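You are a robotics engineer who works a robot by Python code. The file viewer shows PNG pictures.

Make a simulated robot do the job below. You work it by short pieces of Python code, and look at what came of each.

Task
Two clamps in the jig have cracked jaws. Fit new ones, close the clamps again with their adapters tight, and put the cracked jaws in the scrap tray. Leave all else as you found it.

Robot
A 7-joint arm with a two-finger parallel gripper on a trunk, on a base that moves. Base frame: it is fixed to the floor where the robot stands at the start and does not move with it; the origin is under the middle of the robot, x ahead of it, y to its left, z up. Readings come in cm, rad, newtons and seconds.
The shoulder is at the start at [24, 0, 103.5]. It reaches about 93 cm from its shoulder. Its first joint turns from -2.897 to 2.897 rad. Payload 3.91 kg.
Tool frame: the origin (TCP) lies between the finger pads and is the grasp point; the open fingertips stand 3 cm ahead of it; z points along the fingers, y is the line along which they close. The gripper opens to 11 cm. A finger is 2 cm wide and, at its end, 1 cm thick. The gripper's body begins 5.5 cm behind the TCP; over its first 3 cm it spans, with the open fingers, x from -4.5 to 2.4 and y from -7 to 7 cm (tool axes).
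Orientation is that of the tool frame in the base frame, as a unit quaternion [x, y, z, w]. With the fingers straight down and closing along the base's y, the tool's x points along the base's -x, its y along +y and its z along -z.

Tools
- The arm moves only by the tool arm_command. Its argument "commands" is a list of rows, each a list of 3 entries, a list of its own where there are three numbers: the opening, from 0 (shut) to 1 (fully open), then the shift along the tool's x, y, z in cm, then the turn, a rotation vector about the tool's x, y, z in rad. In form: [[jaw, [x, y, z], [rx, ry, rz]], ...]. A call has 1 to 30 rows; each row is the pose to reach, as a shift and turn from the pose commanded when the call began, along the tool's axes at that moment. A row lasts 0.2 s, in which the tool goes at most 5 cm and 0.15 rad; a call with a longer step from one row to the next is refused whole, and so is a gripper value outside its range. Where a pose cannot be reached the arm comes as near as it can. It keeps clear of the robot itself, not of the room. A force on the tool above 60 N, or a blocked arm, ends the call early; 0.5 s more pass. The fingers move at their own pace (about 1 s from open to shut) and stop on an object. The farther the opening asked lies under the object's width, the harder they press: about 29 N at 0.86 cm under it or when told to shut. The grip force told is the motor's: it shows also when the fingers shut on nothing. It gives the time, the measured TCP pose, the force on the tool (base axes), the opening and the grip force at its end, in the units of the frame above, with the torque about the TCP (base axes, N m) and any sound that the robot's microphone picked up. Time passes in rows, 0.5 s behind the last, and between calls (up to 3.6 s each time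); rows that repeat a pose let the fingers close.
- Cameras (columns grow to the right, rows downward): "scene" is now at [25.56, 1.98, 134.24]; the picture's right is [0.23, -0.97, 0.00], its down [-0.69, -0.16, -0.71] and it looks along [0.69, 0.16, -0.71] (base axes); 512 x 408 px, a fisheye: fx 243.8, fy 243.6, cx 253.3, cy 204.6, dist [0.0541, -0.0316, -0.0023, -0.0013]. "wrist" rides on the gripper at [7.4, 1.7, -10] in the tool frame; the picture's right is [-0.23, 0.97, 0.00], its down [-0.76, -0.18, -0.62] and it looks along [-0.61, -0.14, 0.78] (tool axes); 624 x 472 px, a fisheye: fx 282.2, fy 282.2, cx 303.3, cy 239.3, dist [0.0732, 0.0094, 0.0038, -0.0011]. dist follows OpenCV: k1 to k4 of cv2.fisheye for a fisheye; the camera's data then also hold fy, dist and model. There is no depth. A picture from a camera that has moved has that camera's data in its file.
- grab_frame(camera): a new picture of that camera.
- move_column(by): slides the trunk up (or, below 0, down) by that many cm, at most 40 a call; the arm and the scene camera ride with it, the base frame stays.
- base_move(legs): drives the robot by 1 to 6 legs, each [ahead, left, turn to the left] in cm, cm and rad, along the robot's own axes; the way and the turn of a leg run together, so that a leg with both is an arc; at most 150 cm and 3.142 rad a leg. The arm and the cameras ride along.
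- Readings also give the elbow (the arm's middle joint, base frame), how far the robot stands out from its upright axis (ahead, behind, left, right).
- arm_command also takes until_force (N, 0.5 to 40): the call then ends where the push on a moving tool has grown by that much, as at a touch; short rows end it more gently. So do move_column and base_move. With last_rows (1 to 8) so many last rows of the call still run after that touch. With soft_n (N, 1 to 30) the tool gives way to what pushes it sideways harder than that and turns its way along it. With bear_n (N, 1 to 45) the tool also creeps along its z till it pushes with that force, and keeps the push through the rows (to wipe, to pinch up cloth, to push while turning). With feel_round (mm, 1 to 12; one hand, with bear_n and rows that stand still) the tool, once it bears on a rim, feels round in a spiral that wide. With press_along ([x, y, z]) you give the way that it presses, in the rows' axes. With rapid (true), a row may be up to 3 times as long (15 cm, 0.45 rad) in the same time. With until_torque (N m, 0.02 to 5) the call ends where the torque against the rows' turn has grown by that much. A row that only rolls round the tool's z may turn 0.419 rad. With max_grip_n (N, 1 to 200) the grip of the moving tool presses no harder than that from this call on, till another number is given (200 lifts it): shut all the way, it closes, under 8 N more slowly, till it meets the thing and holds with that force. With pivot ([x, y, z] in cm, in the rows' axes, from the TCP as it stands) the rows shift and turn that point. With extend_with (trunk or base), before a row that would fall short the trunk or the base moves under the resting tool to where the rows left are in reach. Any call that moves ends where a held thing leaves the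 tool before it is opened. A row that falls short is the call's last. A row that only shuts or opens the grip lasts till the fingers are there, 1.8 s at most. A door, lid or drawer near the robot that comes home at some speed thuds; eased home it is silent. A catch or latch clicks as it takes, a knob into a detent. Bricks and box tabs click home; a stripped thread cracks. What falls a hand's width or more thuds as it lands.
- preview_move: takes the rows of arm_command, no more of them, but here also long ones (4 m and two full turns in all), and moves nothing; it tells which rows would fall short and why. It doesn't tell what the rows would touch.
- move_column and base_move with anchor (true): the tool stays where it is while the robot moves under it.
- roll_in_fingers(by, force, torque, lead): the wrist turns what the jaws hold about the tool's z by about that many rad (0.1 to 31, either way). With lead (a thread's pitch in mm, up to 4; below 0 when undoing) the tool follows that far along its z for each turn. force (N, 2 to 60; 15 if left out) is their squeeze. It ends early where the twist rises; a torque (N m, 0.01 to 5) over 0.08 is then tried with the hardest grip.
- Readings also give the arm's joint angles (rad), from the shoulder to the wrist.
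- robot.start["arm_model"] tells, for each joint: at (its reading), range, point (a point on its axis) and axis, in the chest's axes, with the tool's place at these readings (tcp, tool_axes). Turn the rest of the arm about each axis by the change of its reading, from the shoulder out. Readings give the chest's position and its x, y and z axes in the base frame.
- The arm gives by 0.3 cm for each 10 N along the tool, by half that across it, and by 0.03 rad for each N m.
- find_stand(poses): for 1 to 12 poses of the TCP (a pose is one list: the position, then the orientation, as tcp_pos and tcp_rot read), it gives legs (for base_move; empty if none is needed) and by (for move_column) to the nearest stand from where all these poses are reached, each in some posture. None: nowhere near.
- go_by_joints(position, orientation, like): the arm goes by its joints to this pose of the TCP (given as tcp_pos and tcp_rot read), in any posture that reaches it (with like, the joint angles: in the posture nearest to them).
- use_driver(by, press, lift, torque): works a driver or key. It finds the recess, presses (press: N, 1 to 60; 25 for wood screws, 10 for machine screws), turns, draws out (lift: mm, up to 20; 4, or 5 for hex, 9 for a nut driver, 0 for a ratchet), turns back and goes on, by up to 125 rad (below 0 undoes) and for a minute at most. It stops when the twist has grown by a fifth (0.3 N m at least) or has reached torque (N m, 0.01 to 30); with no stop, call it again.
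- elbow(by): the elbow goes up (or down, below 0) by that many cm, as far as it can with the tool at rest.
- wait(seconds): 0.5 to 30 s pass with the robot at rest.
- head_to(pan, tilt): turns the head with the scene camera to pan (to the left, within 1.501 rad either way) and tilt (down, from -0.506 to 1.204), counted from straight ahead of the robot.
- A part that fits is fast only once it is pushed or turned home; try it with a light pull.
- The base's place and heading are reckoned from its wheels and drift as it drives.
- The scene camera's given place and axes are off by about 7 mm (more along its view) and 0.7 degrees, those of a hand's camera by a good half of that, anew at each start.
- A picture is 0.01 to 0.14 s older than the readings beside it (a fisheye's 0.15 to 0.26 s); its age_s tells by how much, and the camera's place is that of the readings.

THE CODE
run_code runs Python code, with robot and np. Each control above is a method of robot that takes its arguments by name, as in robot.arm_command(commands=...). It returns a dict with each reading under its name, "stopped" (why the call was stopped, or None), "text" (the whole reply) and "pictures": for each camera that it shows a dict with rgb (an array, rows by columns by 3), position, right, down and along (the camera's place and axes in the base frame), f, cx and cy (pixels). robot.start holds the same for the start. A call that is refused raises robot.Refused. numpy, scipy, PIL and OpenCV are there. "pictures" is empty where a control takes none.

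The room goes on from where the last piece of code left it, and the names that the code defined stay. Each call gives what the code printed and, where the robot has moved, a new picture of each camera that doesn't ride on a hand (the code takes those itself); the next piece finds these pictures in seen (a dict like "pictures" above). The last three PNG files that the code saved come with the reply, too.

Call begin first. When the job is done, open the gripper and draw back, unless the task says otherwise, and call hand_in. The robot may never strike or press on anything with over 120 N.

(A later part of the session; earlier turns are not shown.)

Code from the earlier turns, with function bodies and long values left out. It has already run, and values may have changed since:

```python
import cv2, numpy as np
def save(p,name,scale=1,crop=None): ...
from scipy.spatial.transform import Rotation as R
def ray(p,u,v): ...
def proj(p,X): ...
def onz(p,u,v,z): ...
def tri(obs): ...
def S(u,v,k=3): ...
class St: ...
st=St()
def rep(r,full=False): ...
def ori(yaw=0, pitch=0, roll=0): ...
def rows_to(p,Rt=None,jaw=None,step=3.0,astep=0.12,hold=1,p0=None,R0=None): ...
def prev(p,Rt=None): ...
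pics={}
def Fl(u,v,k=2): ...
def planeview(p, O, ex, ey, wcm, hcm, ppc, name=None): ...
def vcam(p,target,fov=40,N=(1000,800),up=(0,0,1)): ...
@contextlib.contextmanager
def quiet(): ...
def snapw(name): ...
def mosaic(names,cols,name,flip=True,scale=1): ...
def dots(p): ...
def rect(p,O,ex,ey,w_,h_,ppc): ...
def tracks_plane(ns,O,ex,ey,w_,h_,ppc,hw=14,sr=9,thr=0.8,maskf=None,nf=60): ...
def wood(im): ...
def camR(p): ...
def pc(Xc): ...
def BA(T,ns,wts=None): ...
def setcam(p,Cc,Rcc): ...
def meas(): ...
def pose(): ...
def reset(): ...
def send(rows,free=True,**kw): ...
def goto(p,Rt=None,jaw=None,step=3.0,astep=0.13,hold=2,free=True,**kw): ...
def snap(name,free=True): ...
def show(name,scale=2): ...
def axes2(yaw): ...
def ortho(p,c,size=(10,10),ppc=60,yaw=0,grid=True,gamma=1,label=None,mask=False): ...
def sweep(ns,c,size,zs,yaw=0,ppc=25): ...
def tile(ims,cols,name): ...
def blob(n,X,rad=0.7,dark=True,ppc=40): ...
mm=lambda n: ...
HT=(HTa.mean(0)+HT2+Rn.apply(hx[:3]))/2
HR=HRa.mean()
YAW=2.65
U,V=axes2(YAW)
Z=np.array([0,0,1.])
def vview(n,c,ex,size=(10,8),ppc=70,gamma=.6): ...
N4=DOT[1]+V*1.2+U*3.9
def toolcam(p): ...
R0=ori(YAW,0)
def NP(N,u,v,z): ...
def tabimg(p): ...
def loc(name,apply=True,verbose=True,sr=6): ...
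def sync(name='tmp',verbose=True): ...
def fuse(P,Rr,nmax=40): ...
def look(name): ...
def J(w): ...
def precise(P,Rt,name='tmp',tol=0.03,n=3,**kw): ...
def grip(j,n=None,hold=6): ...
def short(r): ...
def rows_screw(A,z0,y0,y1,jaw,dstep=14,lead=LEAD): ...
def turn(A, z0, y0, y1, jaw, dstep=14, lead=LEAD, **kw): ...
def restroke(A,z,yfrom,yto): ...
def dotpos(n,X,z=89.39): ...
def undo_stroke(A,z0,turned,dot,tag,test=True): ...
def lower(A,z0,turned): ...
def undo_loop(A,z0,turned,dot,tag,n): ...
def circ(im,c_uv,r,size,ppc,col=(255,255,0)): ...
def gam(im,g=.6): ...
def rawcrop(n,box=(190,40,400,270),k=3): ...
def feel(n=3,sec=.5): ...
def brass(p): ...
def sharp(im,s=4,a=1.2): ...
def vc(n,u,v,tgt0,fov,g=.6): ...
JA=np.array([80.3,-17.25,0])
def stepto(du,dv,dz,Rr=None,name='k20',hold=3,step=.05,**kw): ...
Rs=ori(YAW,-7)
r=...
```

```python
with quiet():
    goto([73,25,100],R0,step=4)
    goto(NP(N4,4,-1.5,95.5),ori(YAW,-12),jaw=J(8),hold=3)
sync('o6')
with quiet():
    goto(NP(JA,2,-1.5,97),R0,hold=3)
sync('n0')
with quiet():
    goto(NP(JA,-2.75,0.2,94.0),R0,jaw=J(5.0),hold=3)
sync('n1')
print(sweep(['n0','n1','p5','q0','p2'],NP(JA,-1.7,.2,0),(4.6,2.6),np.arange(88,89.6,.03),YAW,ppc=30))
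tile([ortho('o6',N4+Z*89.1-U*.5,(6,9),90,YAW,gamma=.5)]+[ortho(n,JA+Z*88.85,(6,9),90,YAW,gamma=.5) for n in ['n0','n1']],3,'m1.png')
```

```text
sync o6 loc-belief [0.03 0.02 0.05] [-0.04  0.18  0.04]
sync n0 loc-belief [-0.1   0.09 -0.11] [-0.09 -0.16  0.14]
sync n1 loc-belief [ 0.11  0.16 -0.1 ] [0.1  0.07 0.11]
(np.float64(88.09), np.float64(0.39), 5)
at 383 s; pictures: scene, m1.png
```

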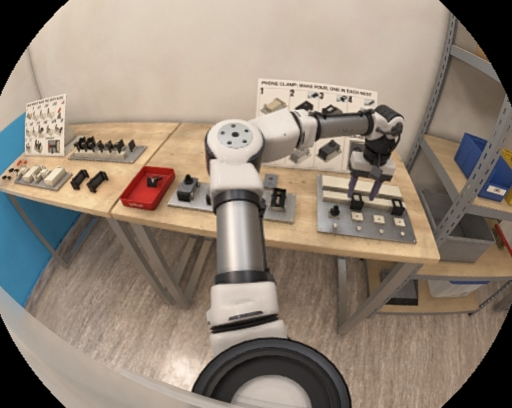

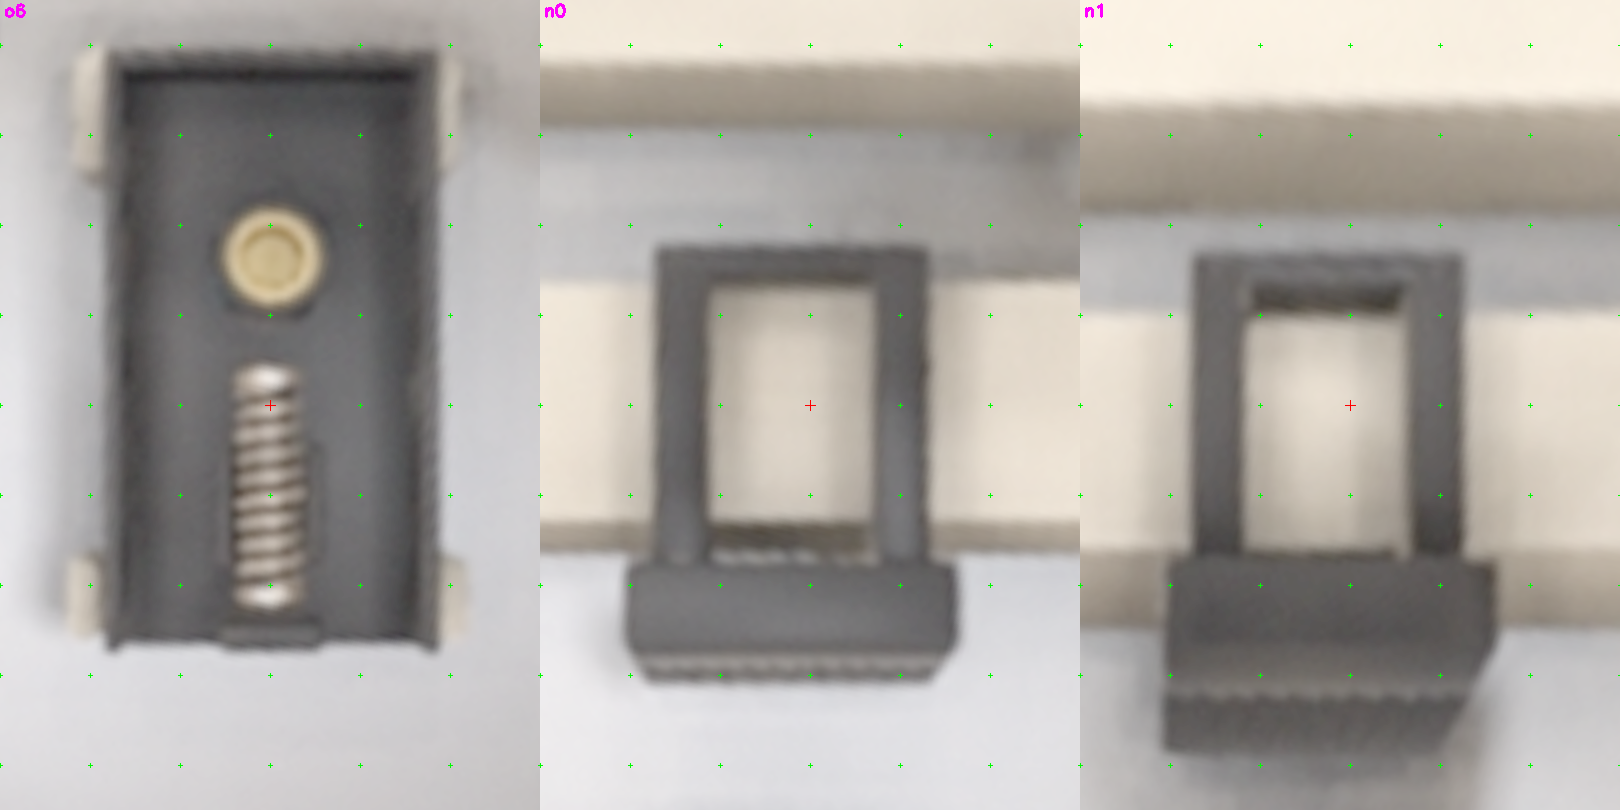

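```python
precise(NP(JA,-2.87,0.19,90.05),R0,'n2',n=2,step=.8,tol=.05)
r=grip(0,20)
look('n3')
with quiet():
    goto(pose()[0]+Z*1,step=.25,free=False)
    goto(pose()[0]+Z*6,step=1.5)
    goto(NP(N4,-4.6,-8,97),R0)
    goto(NP(N4,-4.6,-0.04,95.0),R0,hold=3)
sync('n4')
def inhand(n,dz,du=2,size=(6,7),ppc=110,g=.5):
    q=dict(pics[n]);q['position']=ori(0).apply(HT);M=(ori(0)*HR).as_matrix();q['right'],q['down'],q['along']=M[:,0],M[:,1],M[:,2]
    return ortho(q,[du,0,dz],size,ppc,0,gamma=g,label=n)
tile([inhand('g6',-1.4),inhand('n3',-1.45),inhand('n4',-1.45)],3,'m1.png')
```

```text
sync n2 loc-belief [ 0.   -0.27  0.27] [ 0.14  0.09 -0.37]
sync n2 loc-belief [ 0.02  0.04 -0.07] [-0.35 -0.01  0.14]
t 385.4 p [ 77.56 -17.11  89.97] rot(deg vs down) [-0.5  0.   2.7] F [1.0, 0.5, -0.4] T [-0.06, -0.06, 0.0] w 4.97 gf 0.1 stop None
    ['mean force: [-0.01, -0.03, -0.03]', "joints allow a turn about the tool's z of: [4.014, -1.92]"]
t 388.0 p [ 77.56 -17.11  89.97] rot(deg vs down) [-0.5  0.   2.7] F [0.7, -0.7, -0.4] T [0.0, 0.0, 0.0] w 3.76 gf 16.2 stop None
    ['mean force: [0.19, 0.16, 0.19]', "joints allow a turn about the tool's z of: [4.014, -1.92]"]
    meas-cmd [ 0.11  0.04 -0.01] [-0.1 -0.  -0. ]
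loc n3 65 dP [-0.03 -0.06 -0.03] dR [0.08 0.01 0.  ] sd [0.006 0.018 0.008] P [ 77.46 -17.14  89.99] rot [-0.34  0.02  2.79]
sync n4 loc-belief [-0.18  0.09 -0.01] [ 0.04 -0.05  0.15]
at 394 s; pictures: scene, m1.png
```

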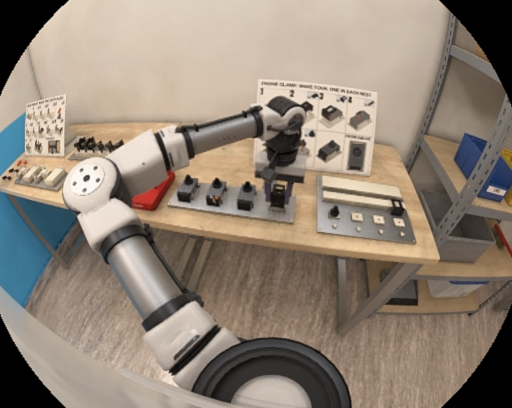

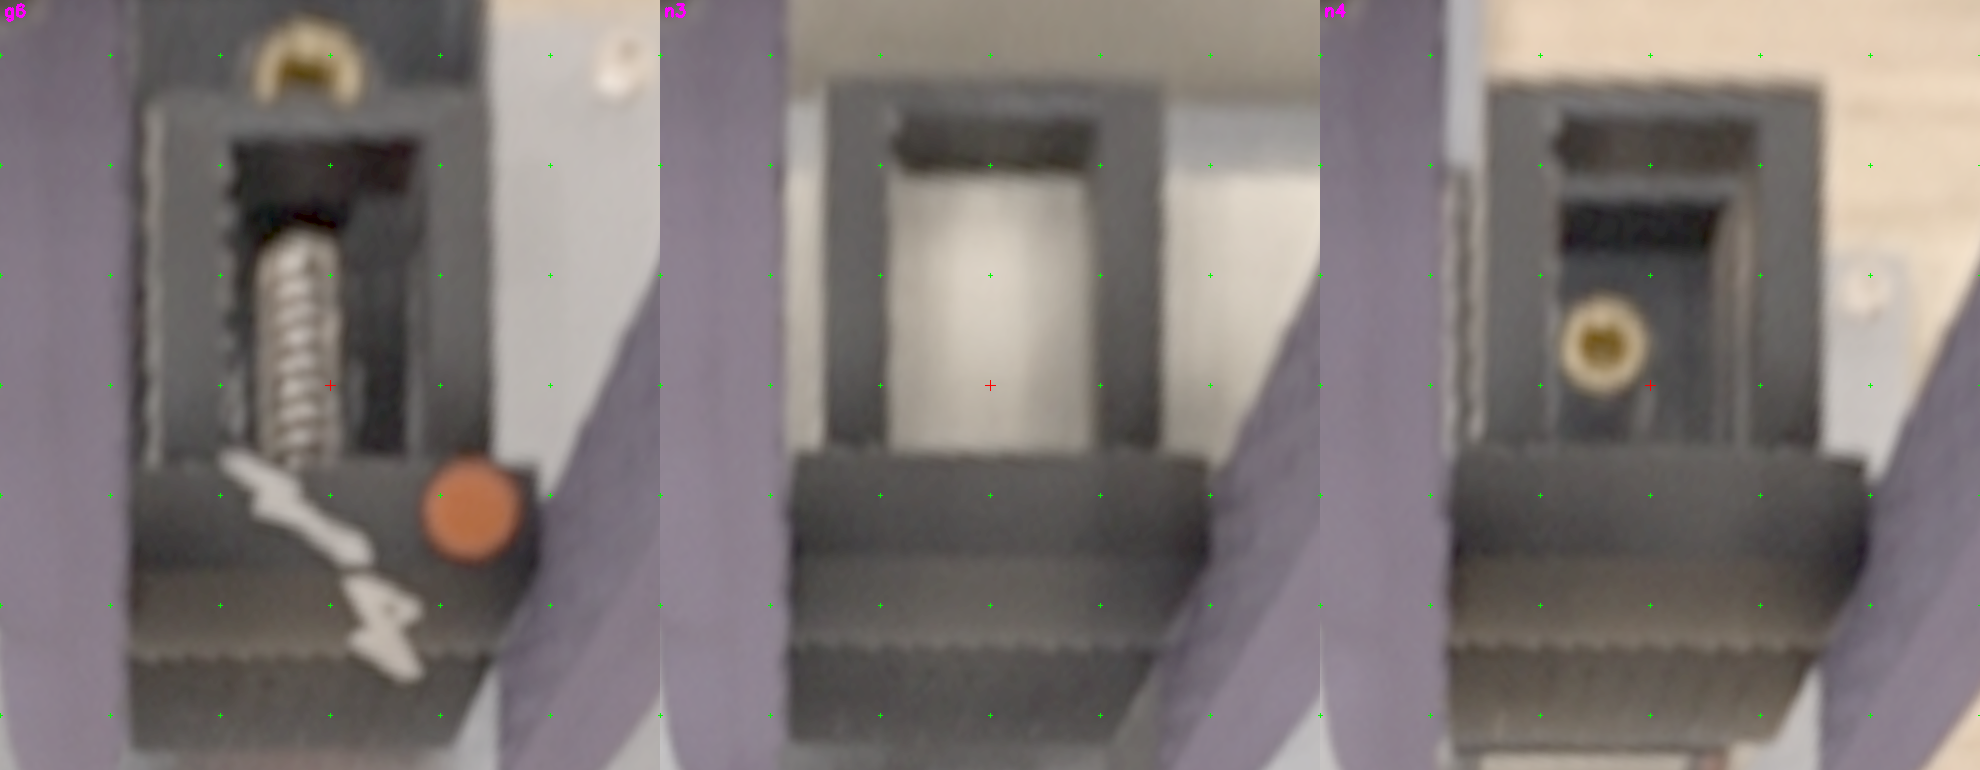

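```python
def uvz(P,N): 
    d=np.array(P)-np.array([N[0],N[1],0]);return np.array([d@U,d@V,d[2]]).round(2)
with quiet(): goto(NP(N4,-4.75,-0.01,92.6),R0,step=.8,hold=3)
sync('n5')
with quiet(): r=goto(NP(N4,-4.62,-0.01,91.45),R0,step=.15,hold=3,until_force=3)
rep(r);look('n6');print(uvz(pics['n6']['tcp'][0],N4))
tile([ortho('n6',N4+Z*z-U*1.5,(6,7),110,YAW,gamma=.5) for z in [89.15,90.05]],2,'m1.png')
```

```text
sync n5 loc-belief [ 0.17  0.02 -0.03] [ 0.04 -0.07  0.15]
t 397.7 p [69.96  5.62 91.68] rot(deg vs down) [0.  0.  2.3] F [0.8, -0.1, 0.2] T [0.0, 0.01, -0.05] w 3.76 gf 16.2 stop None
    ['mean force: [0.06, 0.33, -0.03]', "joints allow a turn about the tool's z of: [3.84, -2.269]"]
loc n6 104 dP [-0.   -0.01 -0.01] dR [-0.03 -0.03  0.  ] sd [0.006 0.007 0.005] P [70.    5.57 91.64] rot [ 0.03 -0.1   2.32]
[-4.53 -0.04 91.64]
at 398 s; pictures: scene, m1.png
```

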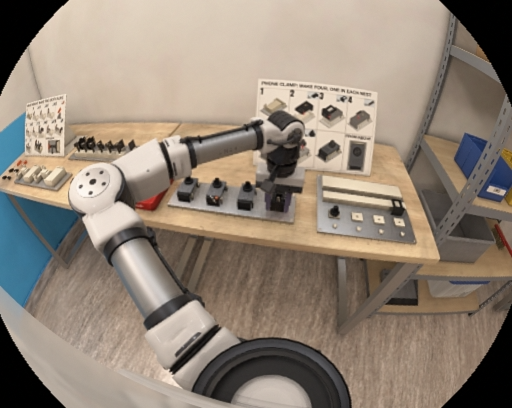

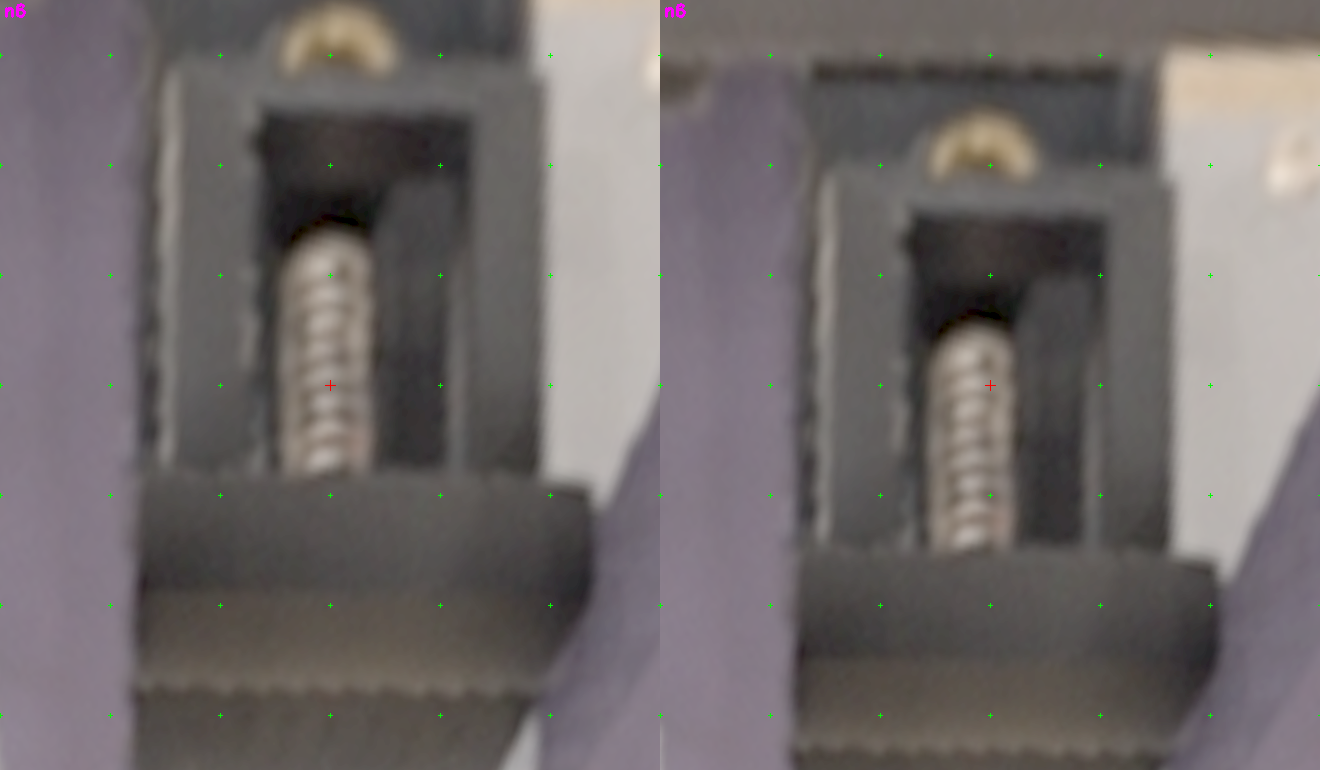

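```python
P0_,R0_=pose();print(uvz(P0_,N4))
Rj=R.from_euler('z',.55,degrees=True)*R0_
def st2(du,dv,dz,name,N=N4,**kw):
    r=stepto(du,dv,dz,Rj,name=name,**kw);P,Rr=pics[name]['tcp'];print('     at',uvz(P,N),'rot',np.degrees((Rr*R0.inv()).as_rotvec()).round(2));return r
st2(0,.03,-.2,'n7')
st2(.12,.03,-.2,'n8')
```

```text
[-4.62 -0.01 91.46]
(0, 0.03, -0.2) d [-0.   -0.07 -0.16] rot [ 0.  -0.1  0.2] F [-0.25, 0.09, -0.39] T [-0.02, -0.02, -0.01] None None w 3.76
     at [-4.62 -0.08 91.3 ] rot [ 0.02 -0.09  0.19]
(0.12, 0.03, -0.2) d [ 0.1  -0.05 -0.16] rot [ 0.  -0.1  0.2] F [-0.23, -0.22, -0.39] T [0.0, 0.01, -0.04] None None w 3.76
     at [-4.52 -0.06 91.29] rot [ 0.03 -0.08  0.19]
at 401 s; pictures: scene
```

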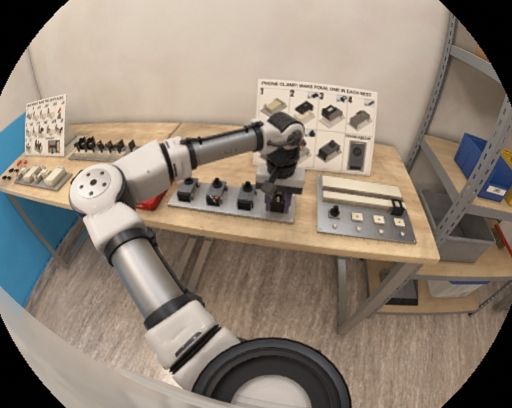

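```python
st2(.2,.07,-.2,'n9')
r=st2(.27,.07,-.2,'n10')
tile([ortho('n10',N4+Z*z-U*1.5,(6,7),110,YAW,gamma=.5) for z in [89.15,89.9]],2,'m1.png')
```

```text
(0.2, 0.07, -0.2) d [ 0.24 -0.02 -0.09] rot [-0.  -0.1  0.2] F [-0.45, -0.34, 0.39] T [-0.02, 0.02, 0.0] None None w 3.76
     at [-4.38 -0.03 91.36] rot [-0.   -0.09  0.17]
(0.27, 0.07, -0.2) d [ 0.25  0.04 -0.11] rot [-0.1 -0.1  0.1] F [-2.49, -1.38, 2.01] T [-0.07, 0.01, -0.06] None None w 3.76
     at [-4.37  0.03 91.35] rot [-0.12 -0.06  0.05]
at 403 s; pictures: scene, m1.png
```

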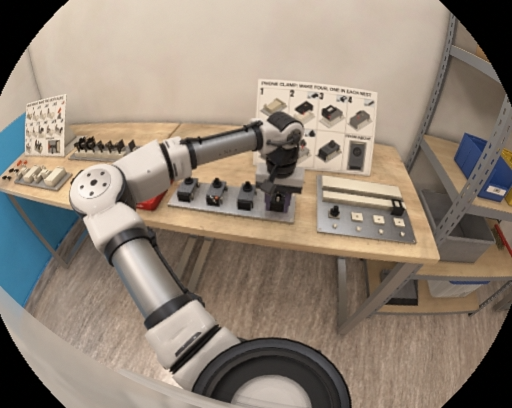

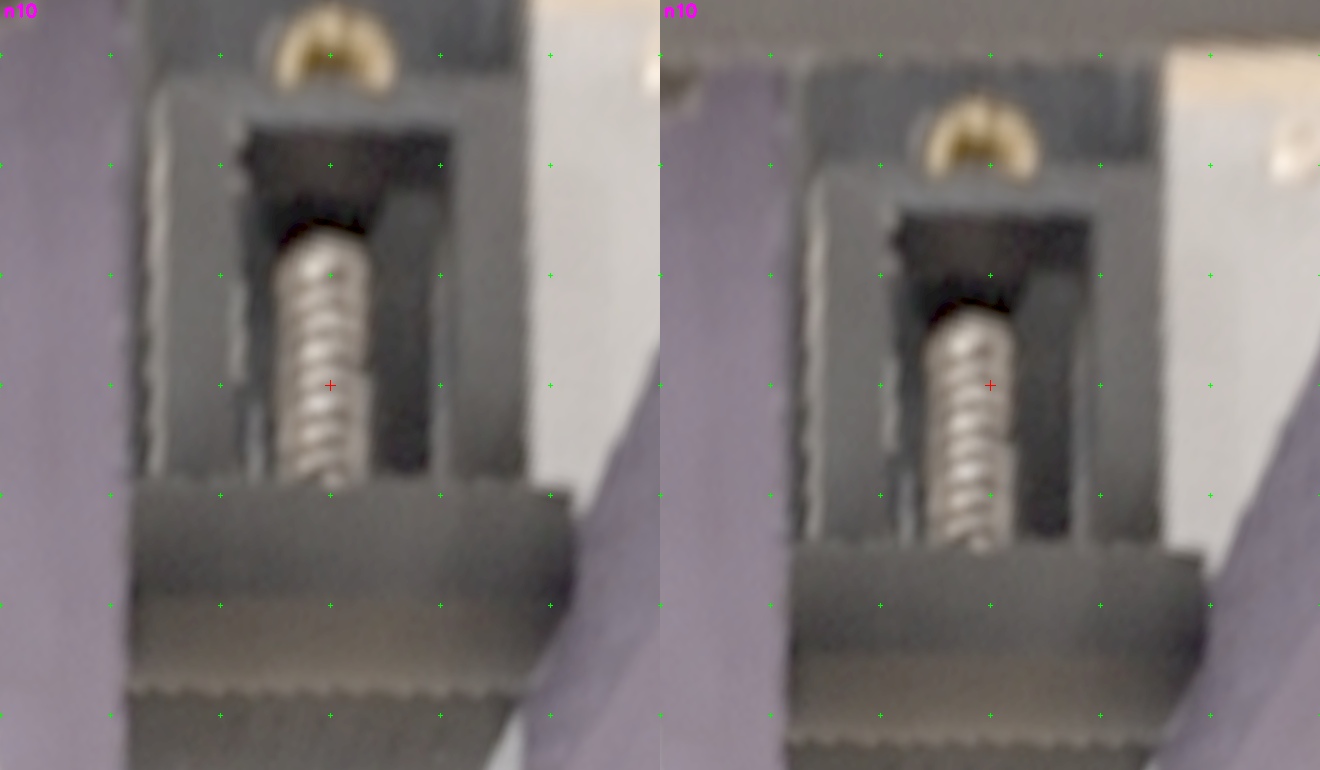

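```python
st2(.17,.03,-.2,'n11')
for dz in (-.35,-.5,-.65):
    r=st2(.17,.03,dz,'n12')
    if r['mean force'][2]>1.5: break
tile([ortho('n12',N4+Z*z-U*1.5,(6,7),110,YAW,gamma=.5) for z in [89.15,89.5]],2,'m1.png')
```

```text
(0.17, 0.03, -0.2) d [ 0.22  0.04 -0.11] rot [ 0.  -0.1  0.2] F [-0.43, 0.31, 0.97] T [0.0, 0.02, -0.02] None None w 3.76
     at [-4.4   0.03 91.34] rot [ 0.02 -0.11  0.2 ]
(0.17, 0.03, -0.35) d [ 0.18  0.02 -0.16] rot [-0.  -0.1  0.2] F [-0.56, 0.36, 1.63] T [-0.03, 0.0, 0.01] None None w 3.76
     at [-4.44  0.01 91.29] rot [-0.02 -0.12  0.17]
at 406 s; pictures: scene, m1.png
```

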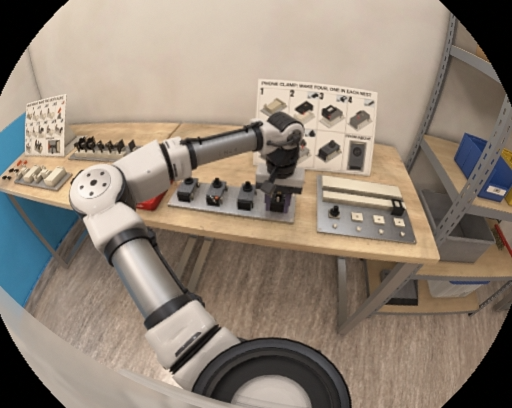

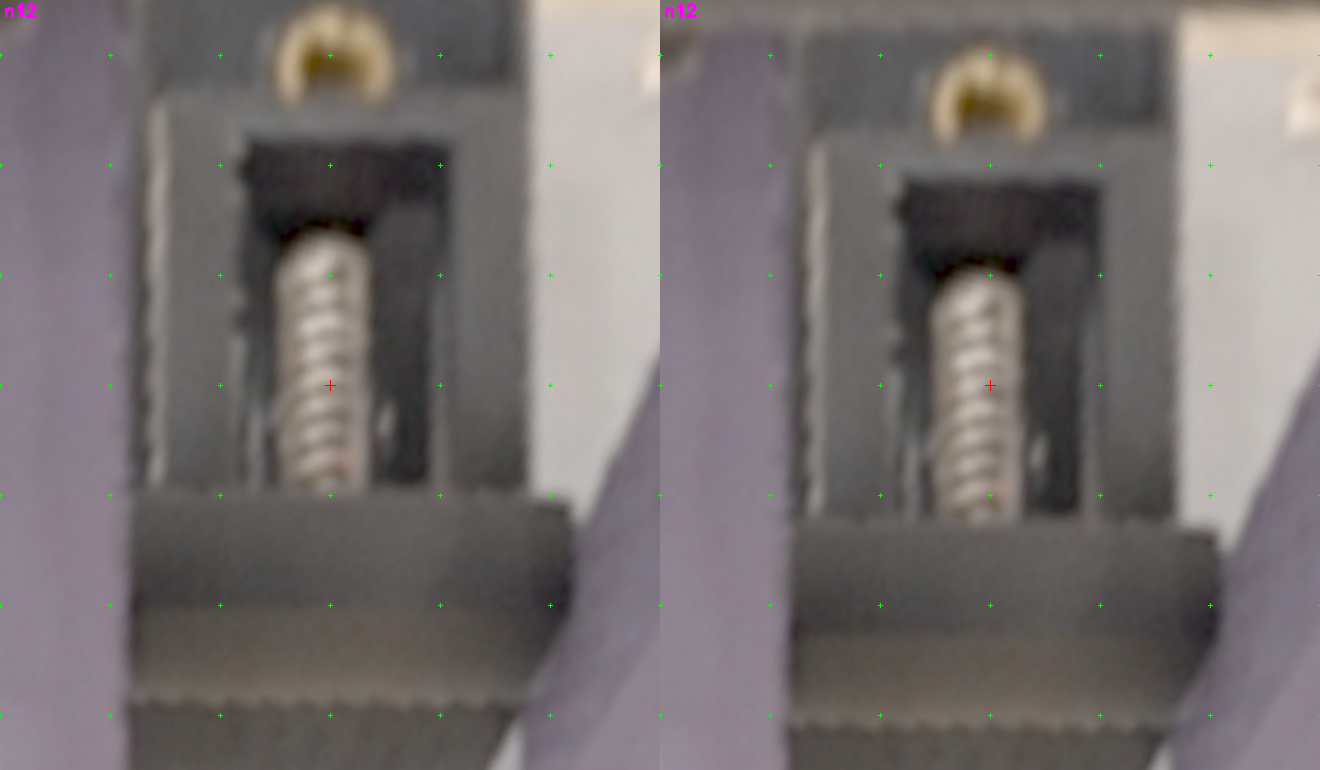

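```python
for du,dz in ((.11,-.35),(.11,-.48),(.11,-.62)):
    r=st2(du,.02,dz,'n13')
    if r['mean force'][2]>2.0: break
tile([ortho('n13',N4+Z*z-U*1.5,(6,7),110,YAW,gamma=.5) for z in [89.15,89.5]],2,'m1.png')
```

```text
(0.11, 0.02, -0.35) d [ 0.09  0.   -0.27] rot [ 0.  -0.1  0.2] F [0.04, -0.21, 0.11] T [0.01, 0.0, 0.01] None None w 3.76
     at [-4.53 -0.01 91.18] rot [ 0.02 -0.08  0.19]
(0.11, 0.02, -0.48) d [ 0.09 -0.   -0.37] rot [ 0.  -0.1  0.2] F [-0.07, -0.1, -0.2] T [0.01, 0.01, -0.04] None None w 3.76
     at [-4.53 -0.01 91.09] rot [ 0.02 -0.07  0.18]
(0.11, 0.02, -0.62) d [ 0.1   0.01 -0.64] rot [ 0.1 -0.   0.2] F [-0.26, -0.13, -0.04] T [-0.01, 0.02, 0.01] None None w 3.76
     at [-4.52 -0.   90.81] rot [ 0.05 -0.05  0.2 ]
at 409 s; pictures: scene, m1.png
```

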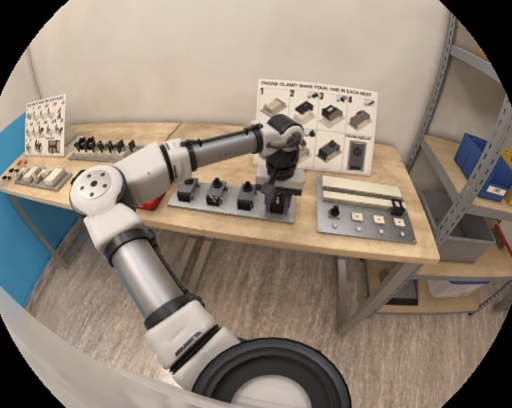

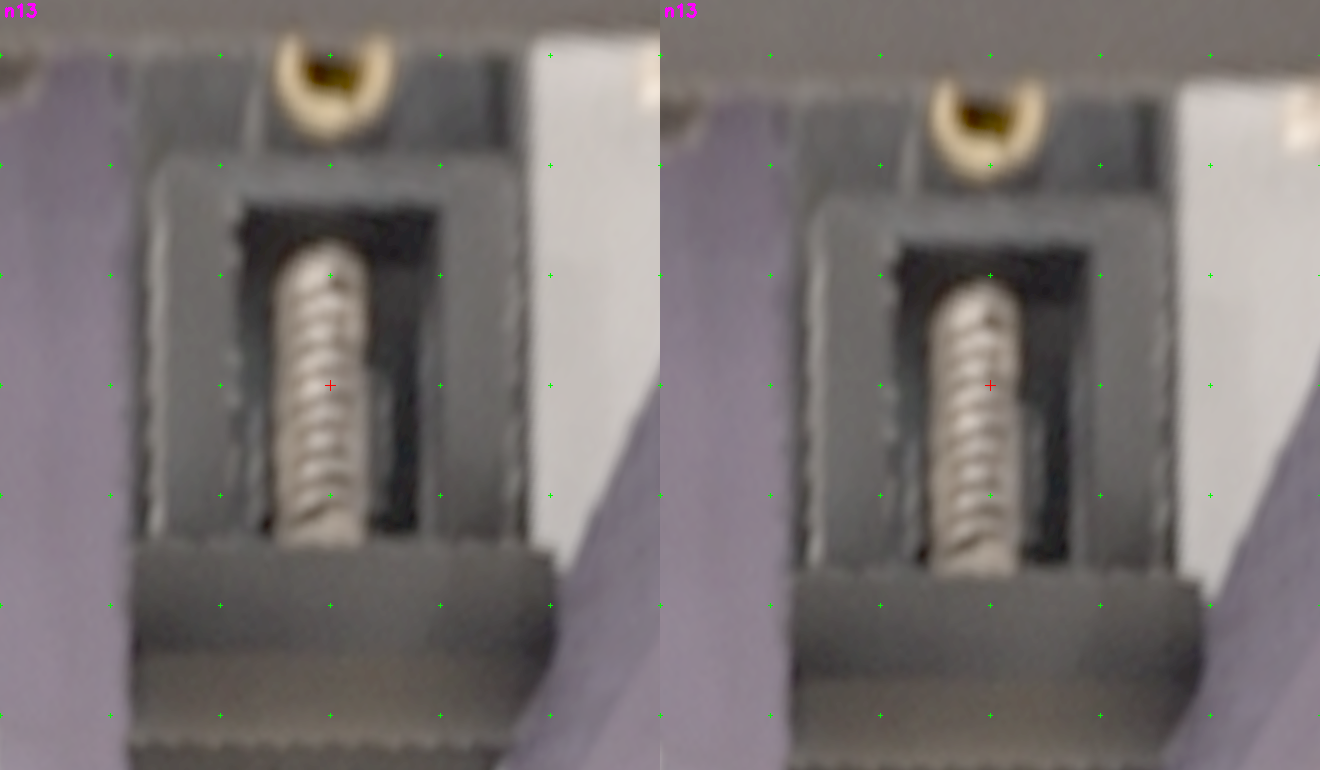

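```python
for du,dz in ((.11,-.78),(.11,-.9),(.11,-1.0),(.11,-1.1)):
    r=st2(du,.02,dz,'n14')
    if r['mean force'][2]>1.5: break
tile([ortho(n,N4+Z*89.1-U*1.5,(6,7),110,YAW,gamma=.5) for n in ['g2','n14']],2,'m1.png')
```

```text
(0.11, 0.02, -0.78) d [ 0.11  0.01 -0.81] rot [ 0.  -0.1  0.2] F [0.08, 0.03, -0.1] T [0.0, -0.01, -0.01] None None w 3.76
     at [-4.51  0.01 90.65] rot [ 0.01 -0.09  0.17]
(0.11, 0.02, -0.9) d [ 0.12 -0.03 -0.91] rot [ 0.  -0.1  0.2] F [0.19, 0.1, 0.02] T [-0.01, 0.02, 0.01] None None w 3.76
     at [-4.5  -0.04 90.54] rot [ 0.02 -0.07  0.19]
(0.11, 0.02, -1.0) d [ 0.12 -0.04 -0.97] rot [ 0.  -0.1  0.2] F [0.18, 0.21, -0.28] T [-0.03, 0.02, 0.01] None None w 3.76
     at [-4.5  -0.05 90.49] rot [ 0.03 -0.07  0.18]
(0.11, 0.02, -1.1) d [ 0.12 -0.03 -0.96] rot [ 0.  -0.1  0.2] F [0.23, -0.07, -0.1] T [0.01, 0.02, -0.02] None None w 3.76
     at [-4.5  -0.04 90.5 ] rot [ 0.01 -0.1   0.18]
at 414 s; pictures: scene, m1.png
```

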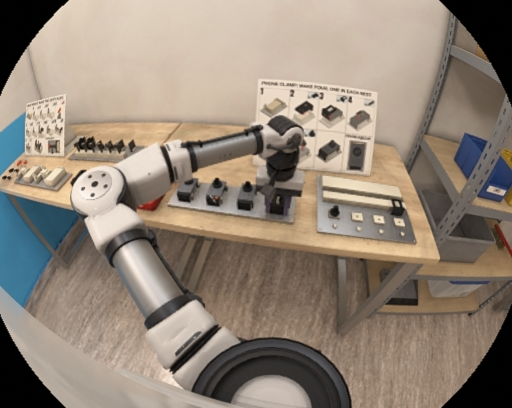

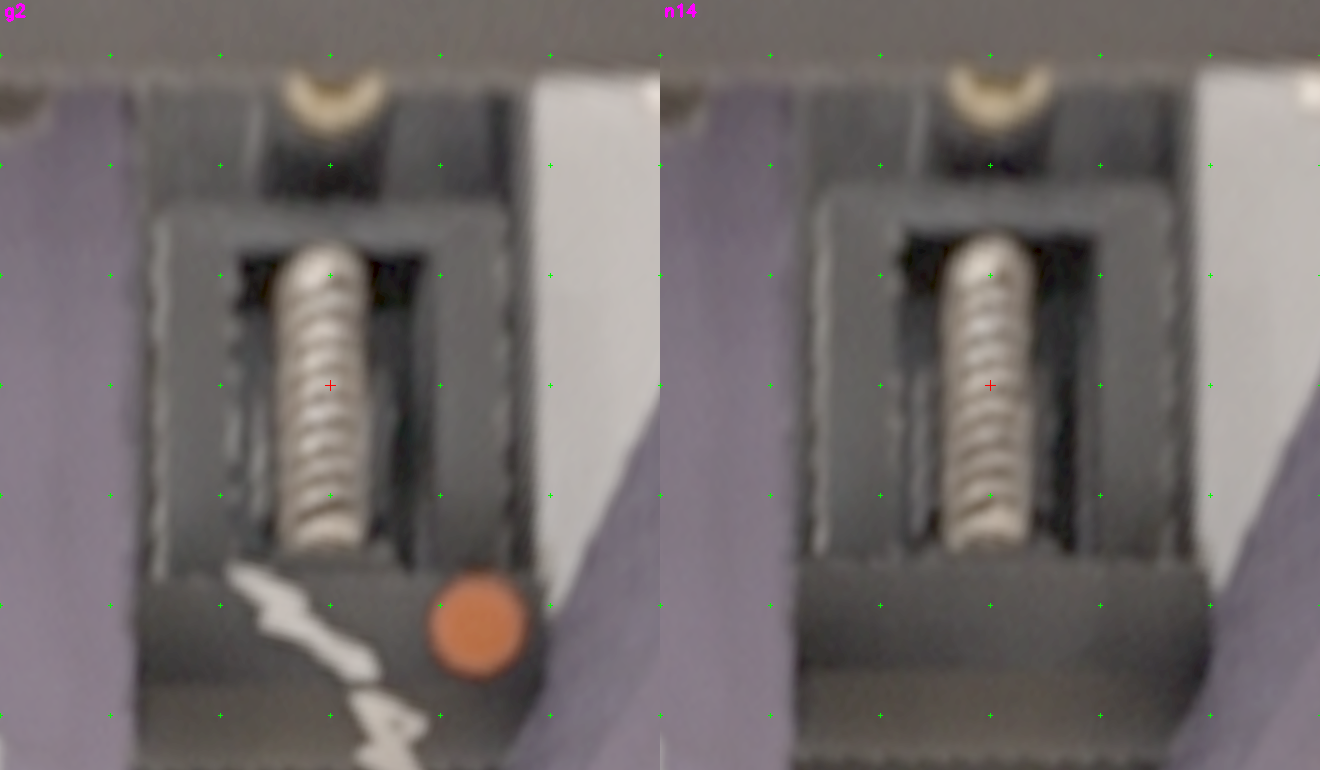

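```python
r=st2(.11,.02,-1.2,'n15')
r=st2(.03,.02,-1.1,'n15')
grip(J(5.0),hold=4)
with quiet():
    goto(pose()[0]+Z*4,R0,step=.8)
    goto(NP(N4,4,-1.5,95.5),ori(YAW,-12),jaw=J(8),hold=3)
sync('o7')
with quiet(): goto(NP(N4,0,0,94.5),R0,jaw=J(5.6),hold=3)
sync('o8')
tile([ortho(n,N4+Z*89.1-U*.5,(6,9),90,YAW,gamma=.5) for n in ['o2','o7','o3','o8']],4,'m1.png')
```

```text
(0.11, 0.02, -1.2) d [ 0.12 -0.02 -1.08] rot [-0.  -0.1  0.2] F [-0.3, 0.5, 2.45] T [-0.05, -0.02, 0.0] None None w 3.76
     at [-4.5  -0.03 90.38] rot [-0.04 -0.12  0.18]
(0.03, 0.02, -1.1) d [ 0.01 -0.05 -1.07] rot [ 0.  -0.1  0.2] F [-0.32, -0.22, -0.01] T [-0.04, 0.0, -0.01] None None w 3.76
     at [-4.61 -0.06 90.38] rot [ 0.01 -0.08  0.16]
t 418.3 p [69.92  5.56 90.27] rot(deg vs down) [ 0.  -0.1  2.7] F [-1.0, -0.3, 0.0] T [-0.01, 0.0, 0.01] w 5.07 gf 0.2 stop None
    ['mean force: [-0.24, 0.1, 0.09]', "joints allow a turn about the tool's z of: [3.84, -2.269]"]
    meas-cmd [-0.02 -0.05 -0.09] [ 0.  -0.1 -0.4]
sync o7 loc-belief [-0.14 -0.04 -0.06] [ 0.08  0.03 -0.35]
sync o8 loc-belief [0.16 0.16 0.15] [-0.01 -0.31  0.18]
at 422 s; pictures: scene
```

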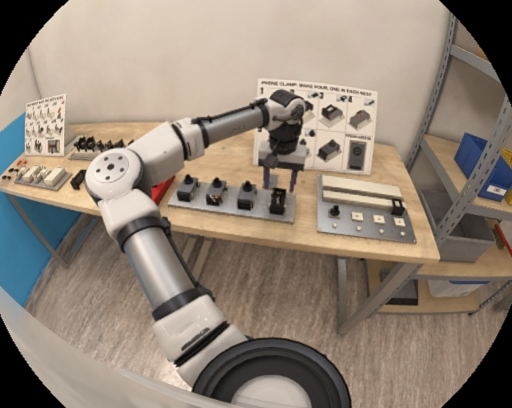

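View /workdir/runs/start0/m1.png

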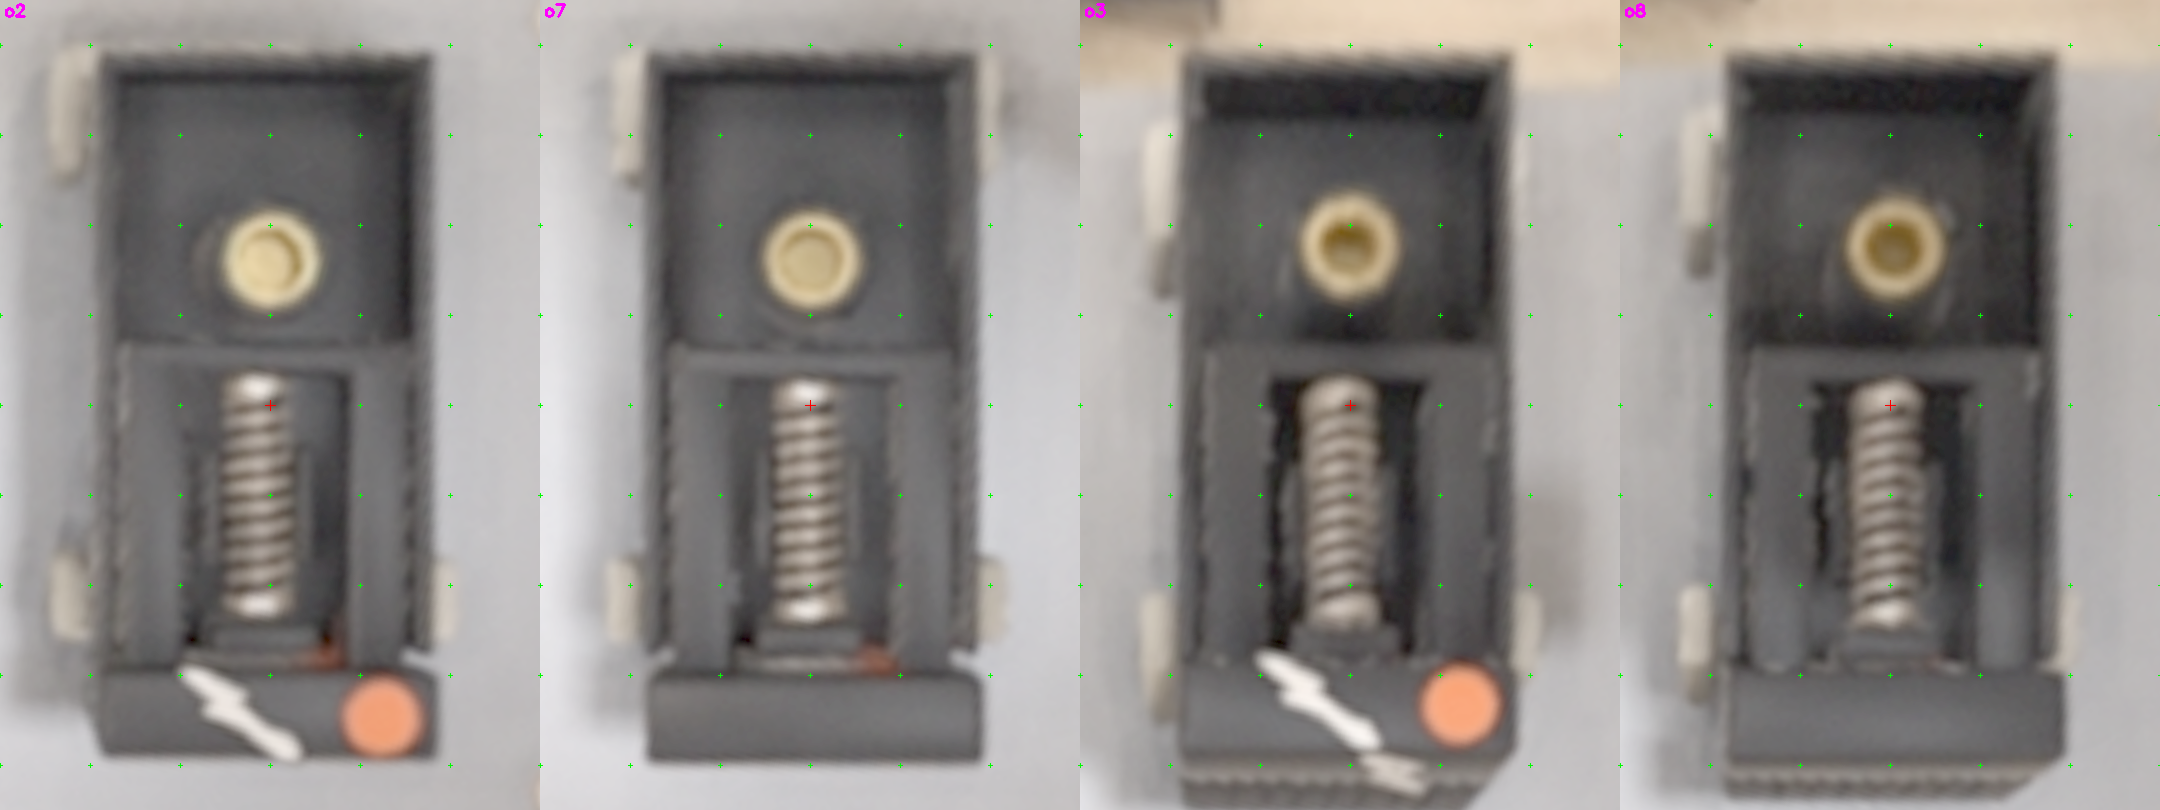

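```python
with quiet():
    goto(NP(N4,4,2,96),R0)
    goto(np.array([84.6,9.75,92.5]),R0,hold=3)
sync('m0')
precise(np.array([84.58,9.75,88.25]),ori(2.55),'m1',n=1,step=1)
r=grip(0,25)
with quiet():
    look('m2')
    goto(pose()[0]+Z*1,step=.3,free=False)
    goto(pose()[0]+Z*6,R0,step=1.5)
    goto(NP(N4,0,0,94.5),R0,hold=3)
sync('m3')
print(pics['m2']['tcp'][0])
dz=85.05+0.83-pics['m2']['tcp'][0][2];print(dz)
tile([inhand(n,dz,0,(6,8),100,.7) for n in ['m2','m3']]+[ortho('o7',N4+Z*89.39,(6,8),100,YAW,gamma=.5)],3,'m1.png')
```

```text
sync m0 loc-belief [-0.09 -0.07 -0.03] [-0.09  0.39 -0.19]
sync m1 loc-belief [ 0.02 -0.17 -0.  ] [ 0.06 -0.12 -0.13]
t 426.3 p [84.65  9.53 88.22] rot(deg vs down) [ 0.1 -0.2  2.4] F [0.1, 0.9, -0.5] T [0.02, -0.02, 0.01] w 5.63 gf 0.0 stop None
    ['mean force: [-0.06, 0.09, -0.16]', "joints allow a turn about the tool's z of: [3.491, -2.443]"]
t 428.5 p [84.64  9.53 88.23] rot(deg vs down) [ 0.1 -0.2  2.4] F [0.7, 0.4, 0.6] T [0.0, 0.03, 0.0] w 4.17 gf 23.3 stop None
    ['mean force: [0.11, -0.03, 0.1]', "joints allow a turn about the tool's z of: [3.491, -2.443]"]
    meas-cmd [ 0.04 -0.04 -0.02] [ 0.1 -0.1 -0. ]
sync m3 loc-belief [ 0.17  0.05 -0.1 ] [ 0.05 -0.07  0.29]
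[84.599  9.571 88.257]
-2.377299612427848
at 433 s; pictures: scene, m1.png
```

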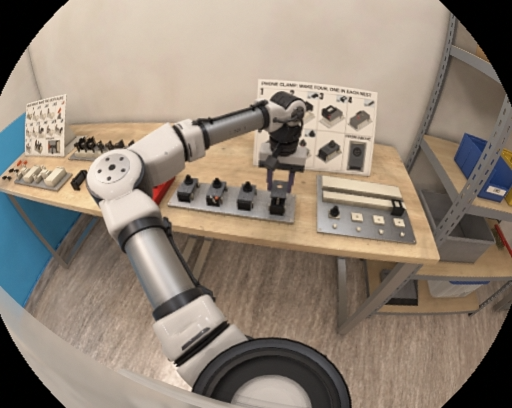

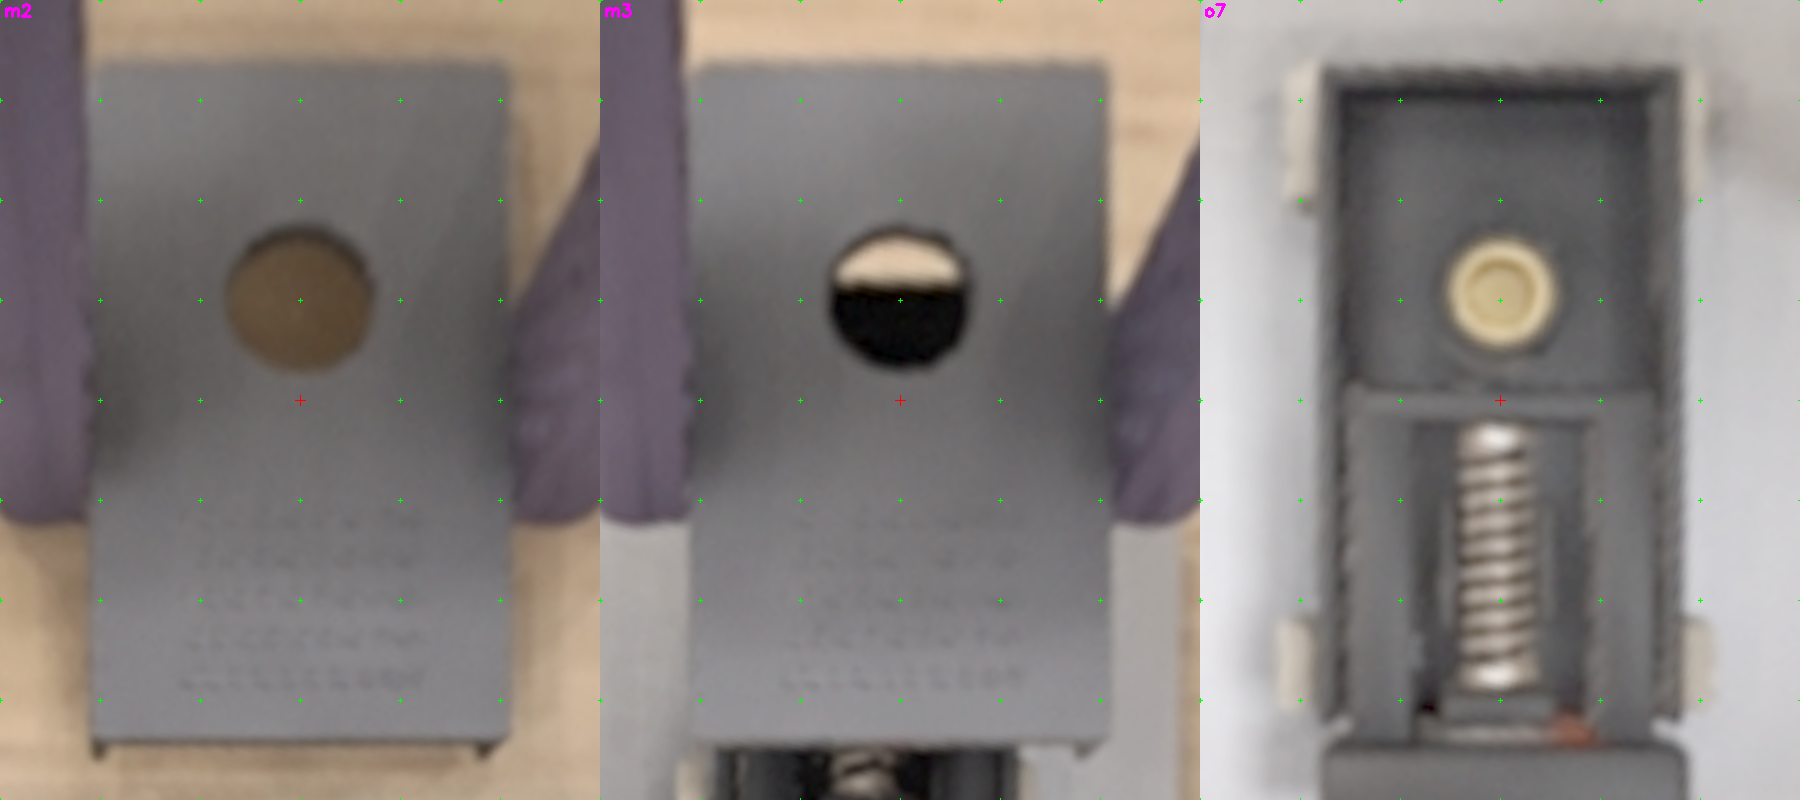

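```python
with quiet(): goto(NP(N4,0.06,-0.02,92.9),R0,step=.4,hold=3)
sync('m4')
with quiet(): goto(NP(N4,0.06,-0.02,92.65),R0,step=.1,hold=3)
look('m4');print(uvz(pics['m4']['tcp'][0],N4))
P0_,R0_=pose();Rj=R0_
```

```text
sync m4 loc-belief [-0.04 -0.04 -0.01] [ 0.07 -0.08 -0.13]
loc m4 120 dP [-0.01 -0.    0.01] dR [-0.02  0.02  0.01] sd [0.009 0.007 0.007] P [74.54  5.75 92.66] rot [ 0.06 -0.1   2.52]
[ 0.02 -0.07 92.66]
at 436 s; pictures: scene
```

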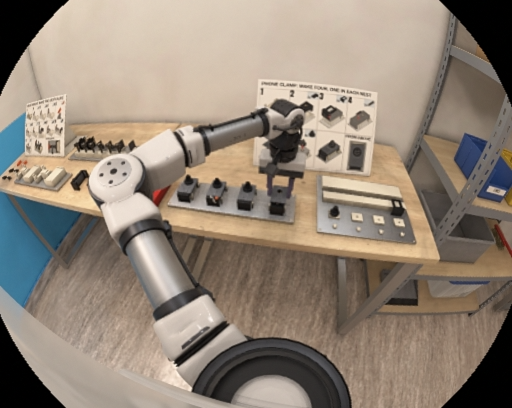

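```python
for dz in (-.15,-.3,-.45,-.6,-.72,-.84,-.96):
    r=st2(.03,.04,dz,'m5')
    if r['mean force'][2]>2.0: break
tile([rawcrop('m5'),ortho('m5',N4+Z*89.39,(7,11.5),60,YAW,gamma=.7).repeat(1,0)[:690].copy()[:, :420].repeat(1,1)][:1],1,'m1.png')
```

```text
(0.03, 0.04, -0.15) d [-0.04 -0.05 -0.09] rot [ 0.1 -0.1 -0.1] F [0.11, 0.15, -0.09] T [-0.02, -0.01, -0.01] None None w 4.17
     at [ 0.02 -0.07 92.56] rot [ 0.07 -0.1  -0.13]
(0.03, 0.04, -0.3) d [-0.04 -0.05 -0.2 ] rot [ 0.1 -0.1 -0.1] F [-0.21, -0.07, -0.16] T [0.01, 0.0, 0.02] None None w 4.17
     at [ 0.02 -0.07 92.45] rot [ 0.07 -0.1  -0.13]
(0.03, 0.04, -0.45) d [-0.06  0.05 -0.37] rot [ 0.1 -0.1 -0.1] F [0.06, 0.16, -0.09] T [-0.03, 0.04, 0.0] None None w 4.17
     at [ 0.    0.02 92.28] rot [ 0.08 -0.09 -0.12]
(0.03, 0.04, -0.6) d [-0.06  0.03 -0.52] rot [ 0.1 -0.1 -0.1] F [-0.02, 0.31, -0.32] T [-0.01, 0.02, 0.01] None None w 4.17
     at [-0.    0.01 92.13] rot [ 0.08 -0.12 -0.11]
(0.03, 0.04, -0.72) d [-0.06  0.03 -0.62] rot [ 0.1 -0.1 -0.1] F [-0.03, -0.29, -0.14] T [0.0, 0.02, -0.02] None None w 4.17
     at [-0.    0.01 92.03] rot [ 0.07 -0.1  -0.12]
(0.03, 0.04, -0.84) d [-0.08  0.11 -0.82] rot [ 0.  -0.1 -0.1] F [0.32, -0.75, 0.49] T [-0.03, 0.01, -0.02] None None w 4.17
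     at [-0.02  0.09 91.83] rot [ 0.02 -0.13 -0.1 ]
(0.03, 0.04, -0.96) d [ 0.01 -0.   -0.9 ] rot [ 0.1 -0.1 -0.1] F [-0.07, -0.17, -0.13] T [0.01, -0.02, -0.04] snap None w 4.17
     at [ 0.07 -0.02 91.75] rot [ 0.09 -0.09 -0.12]
at 445 s; pictures: scene, m1.png
```

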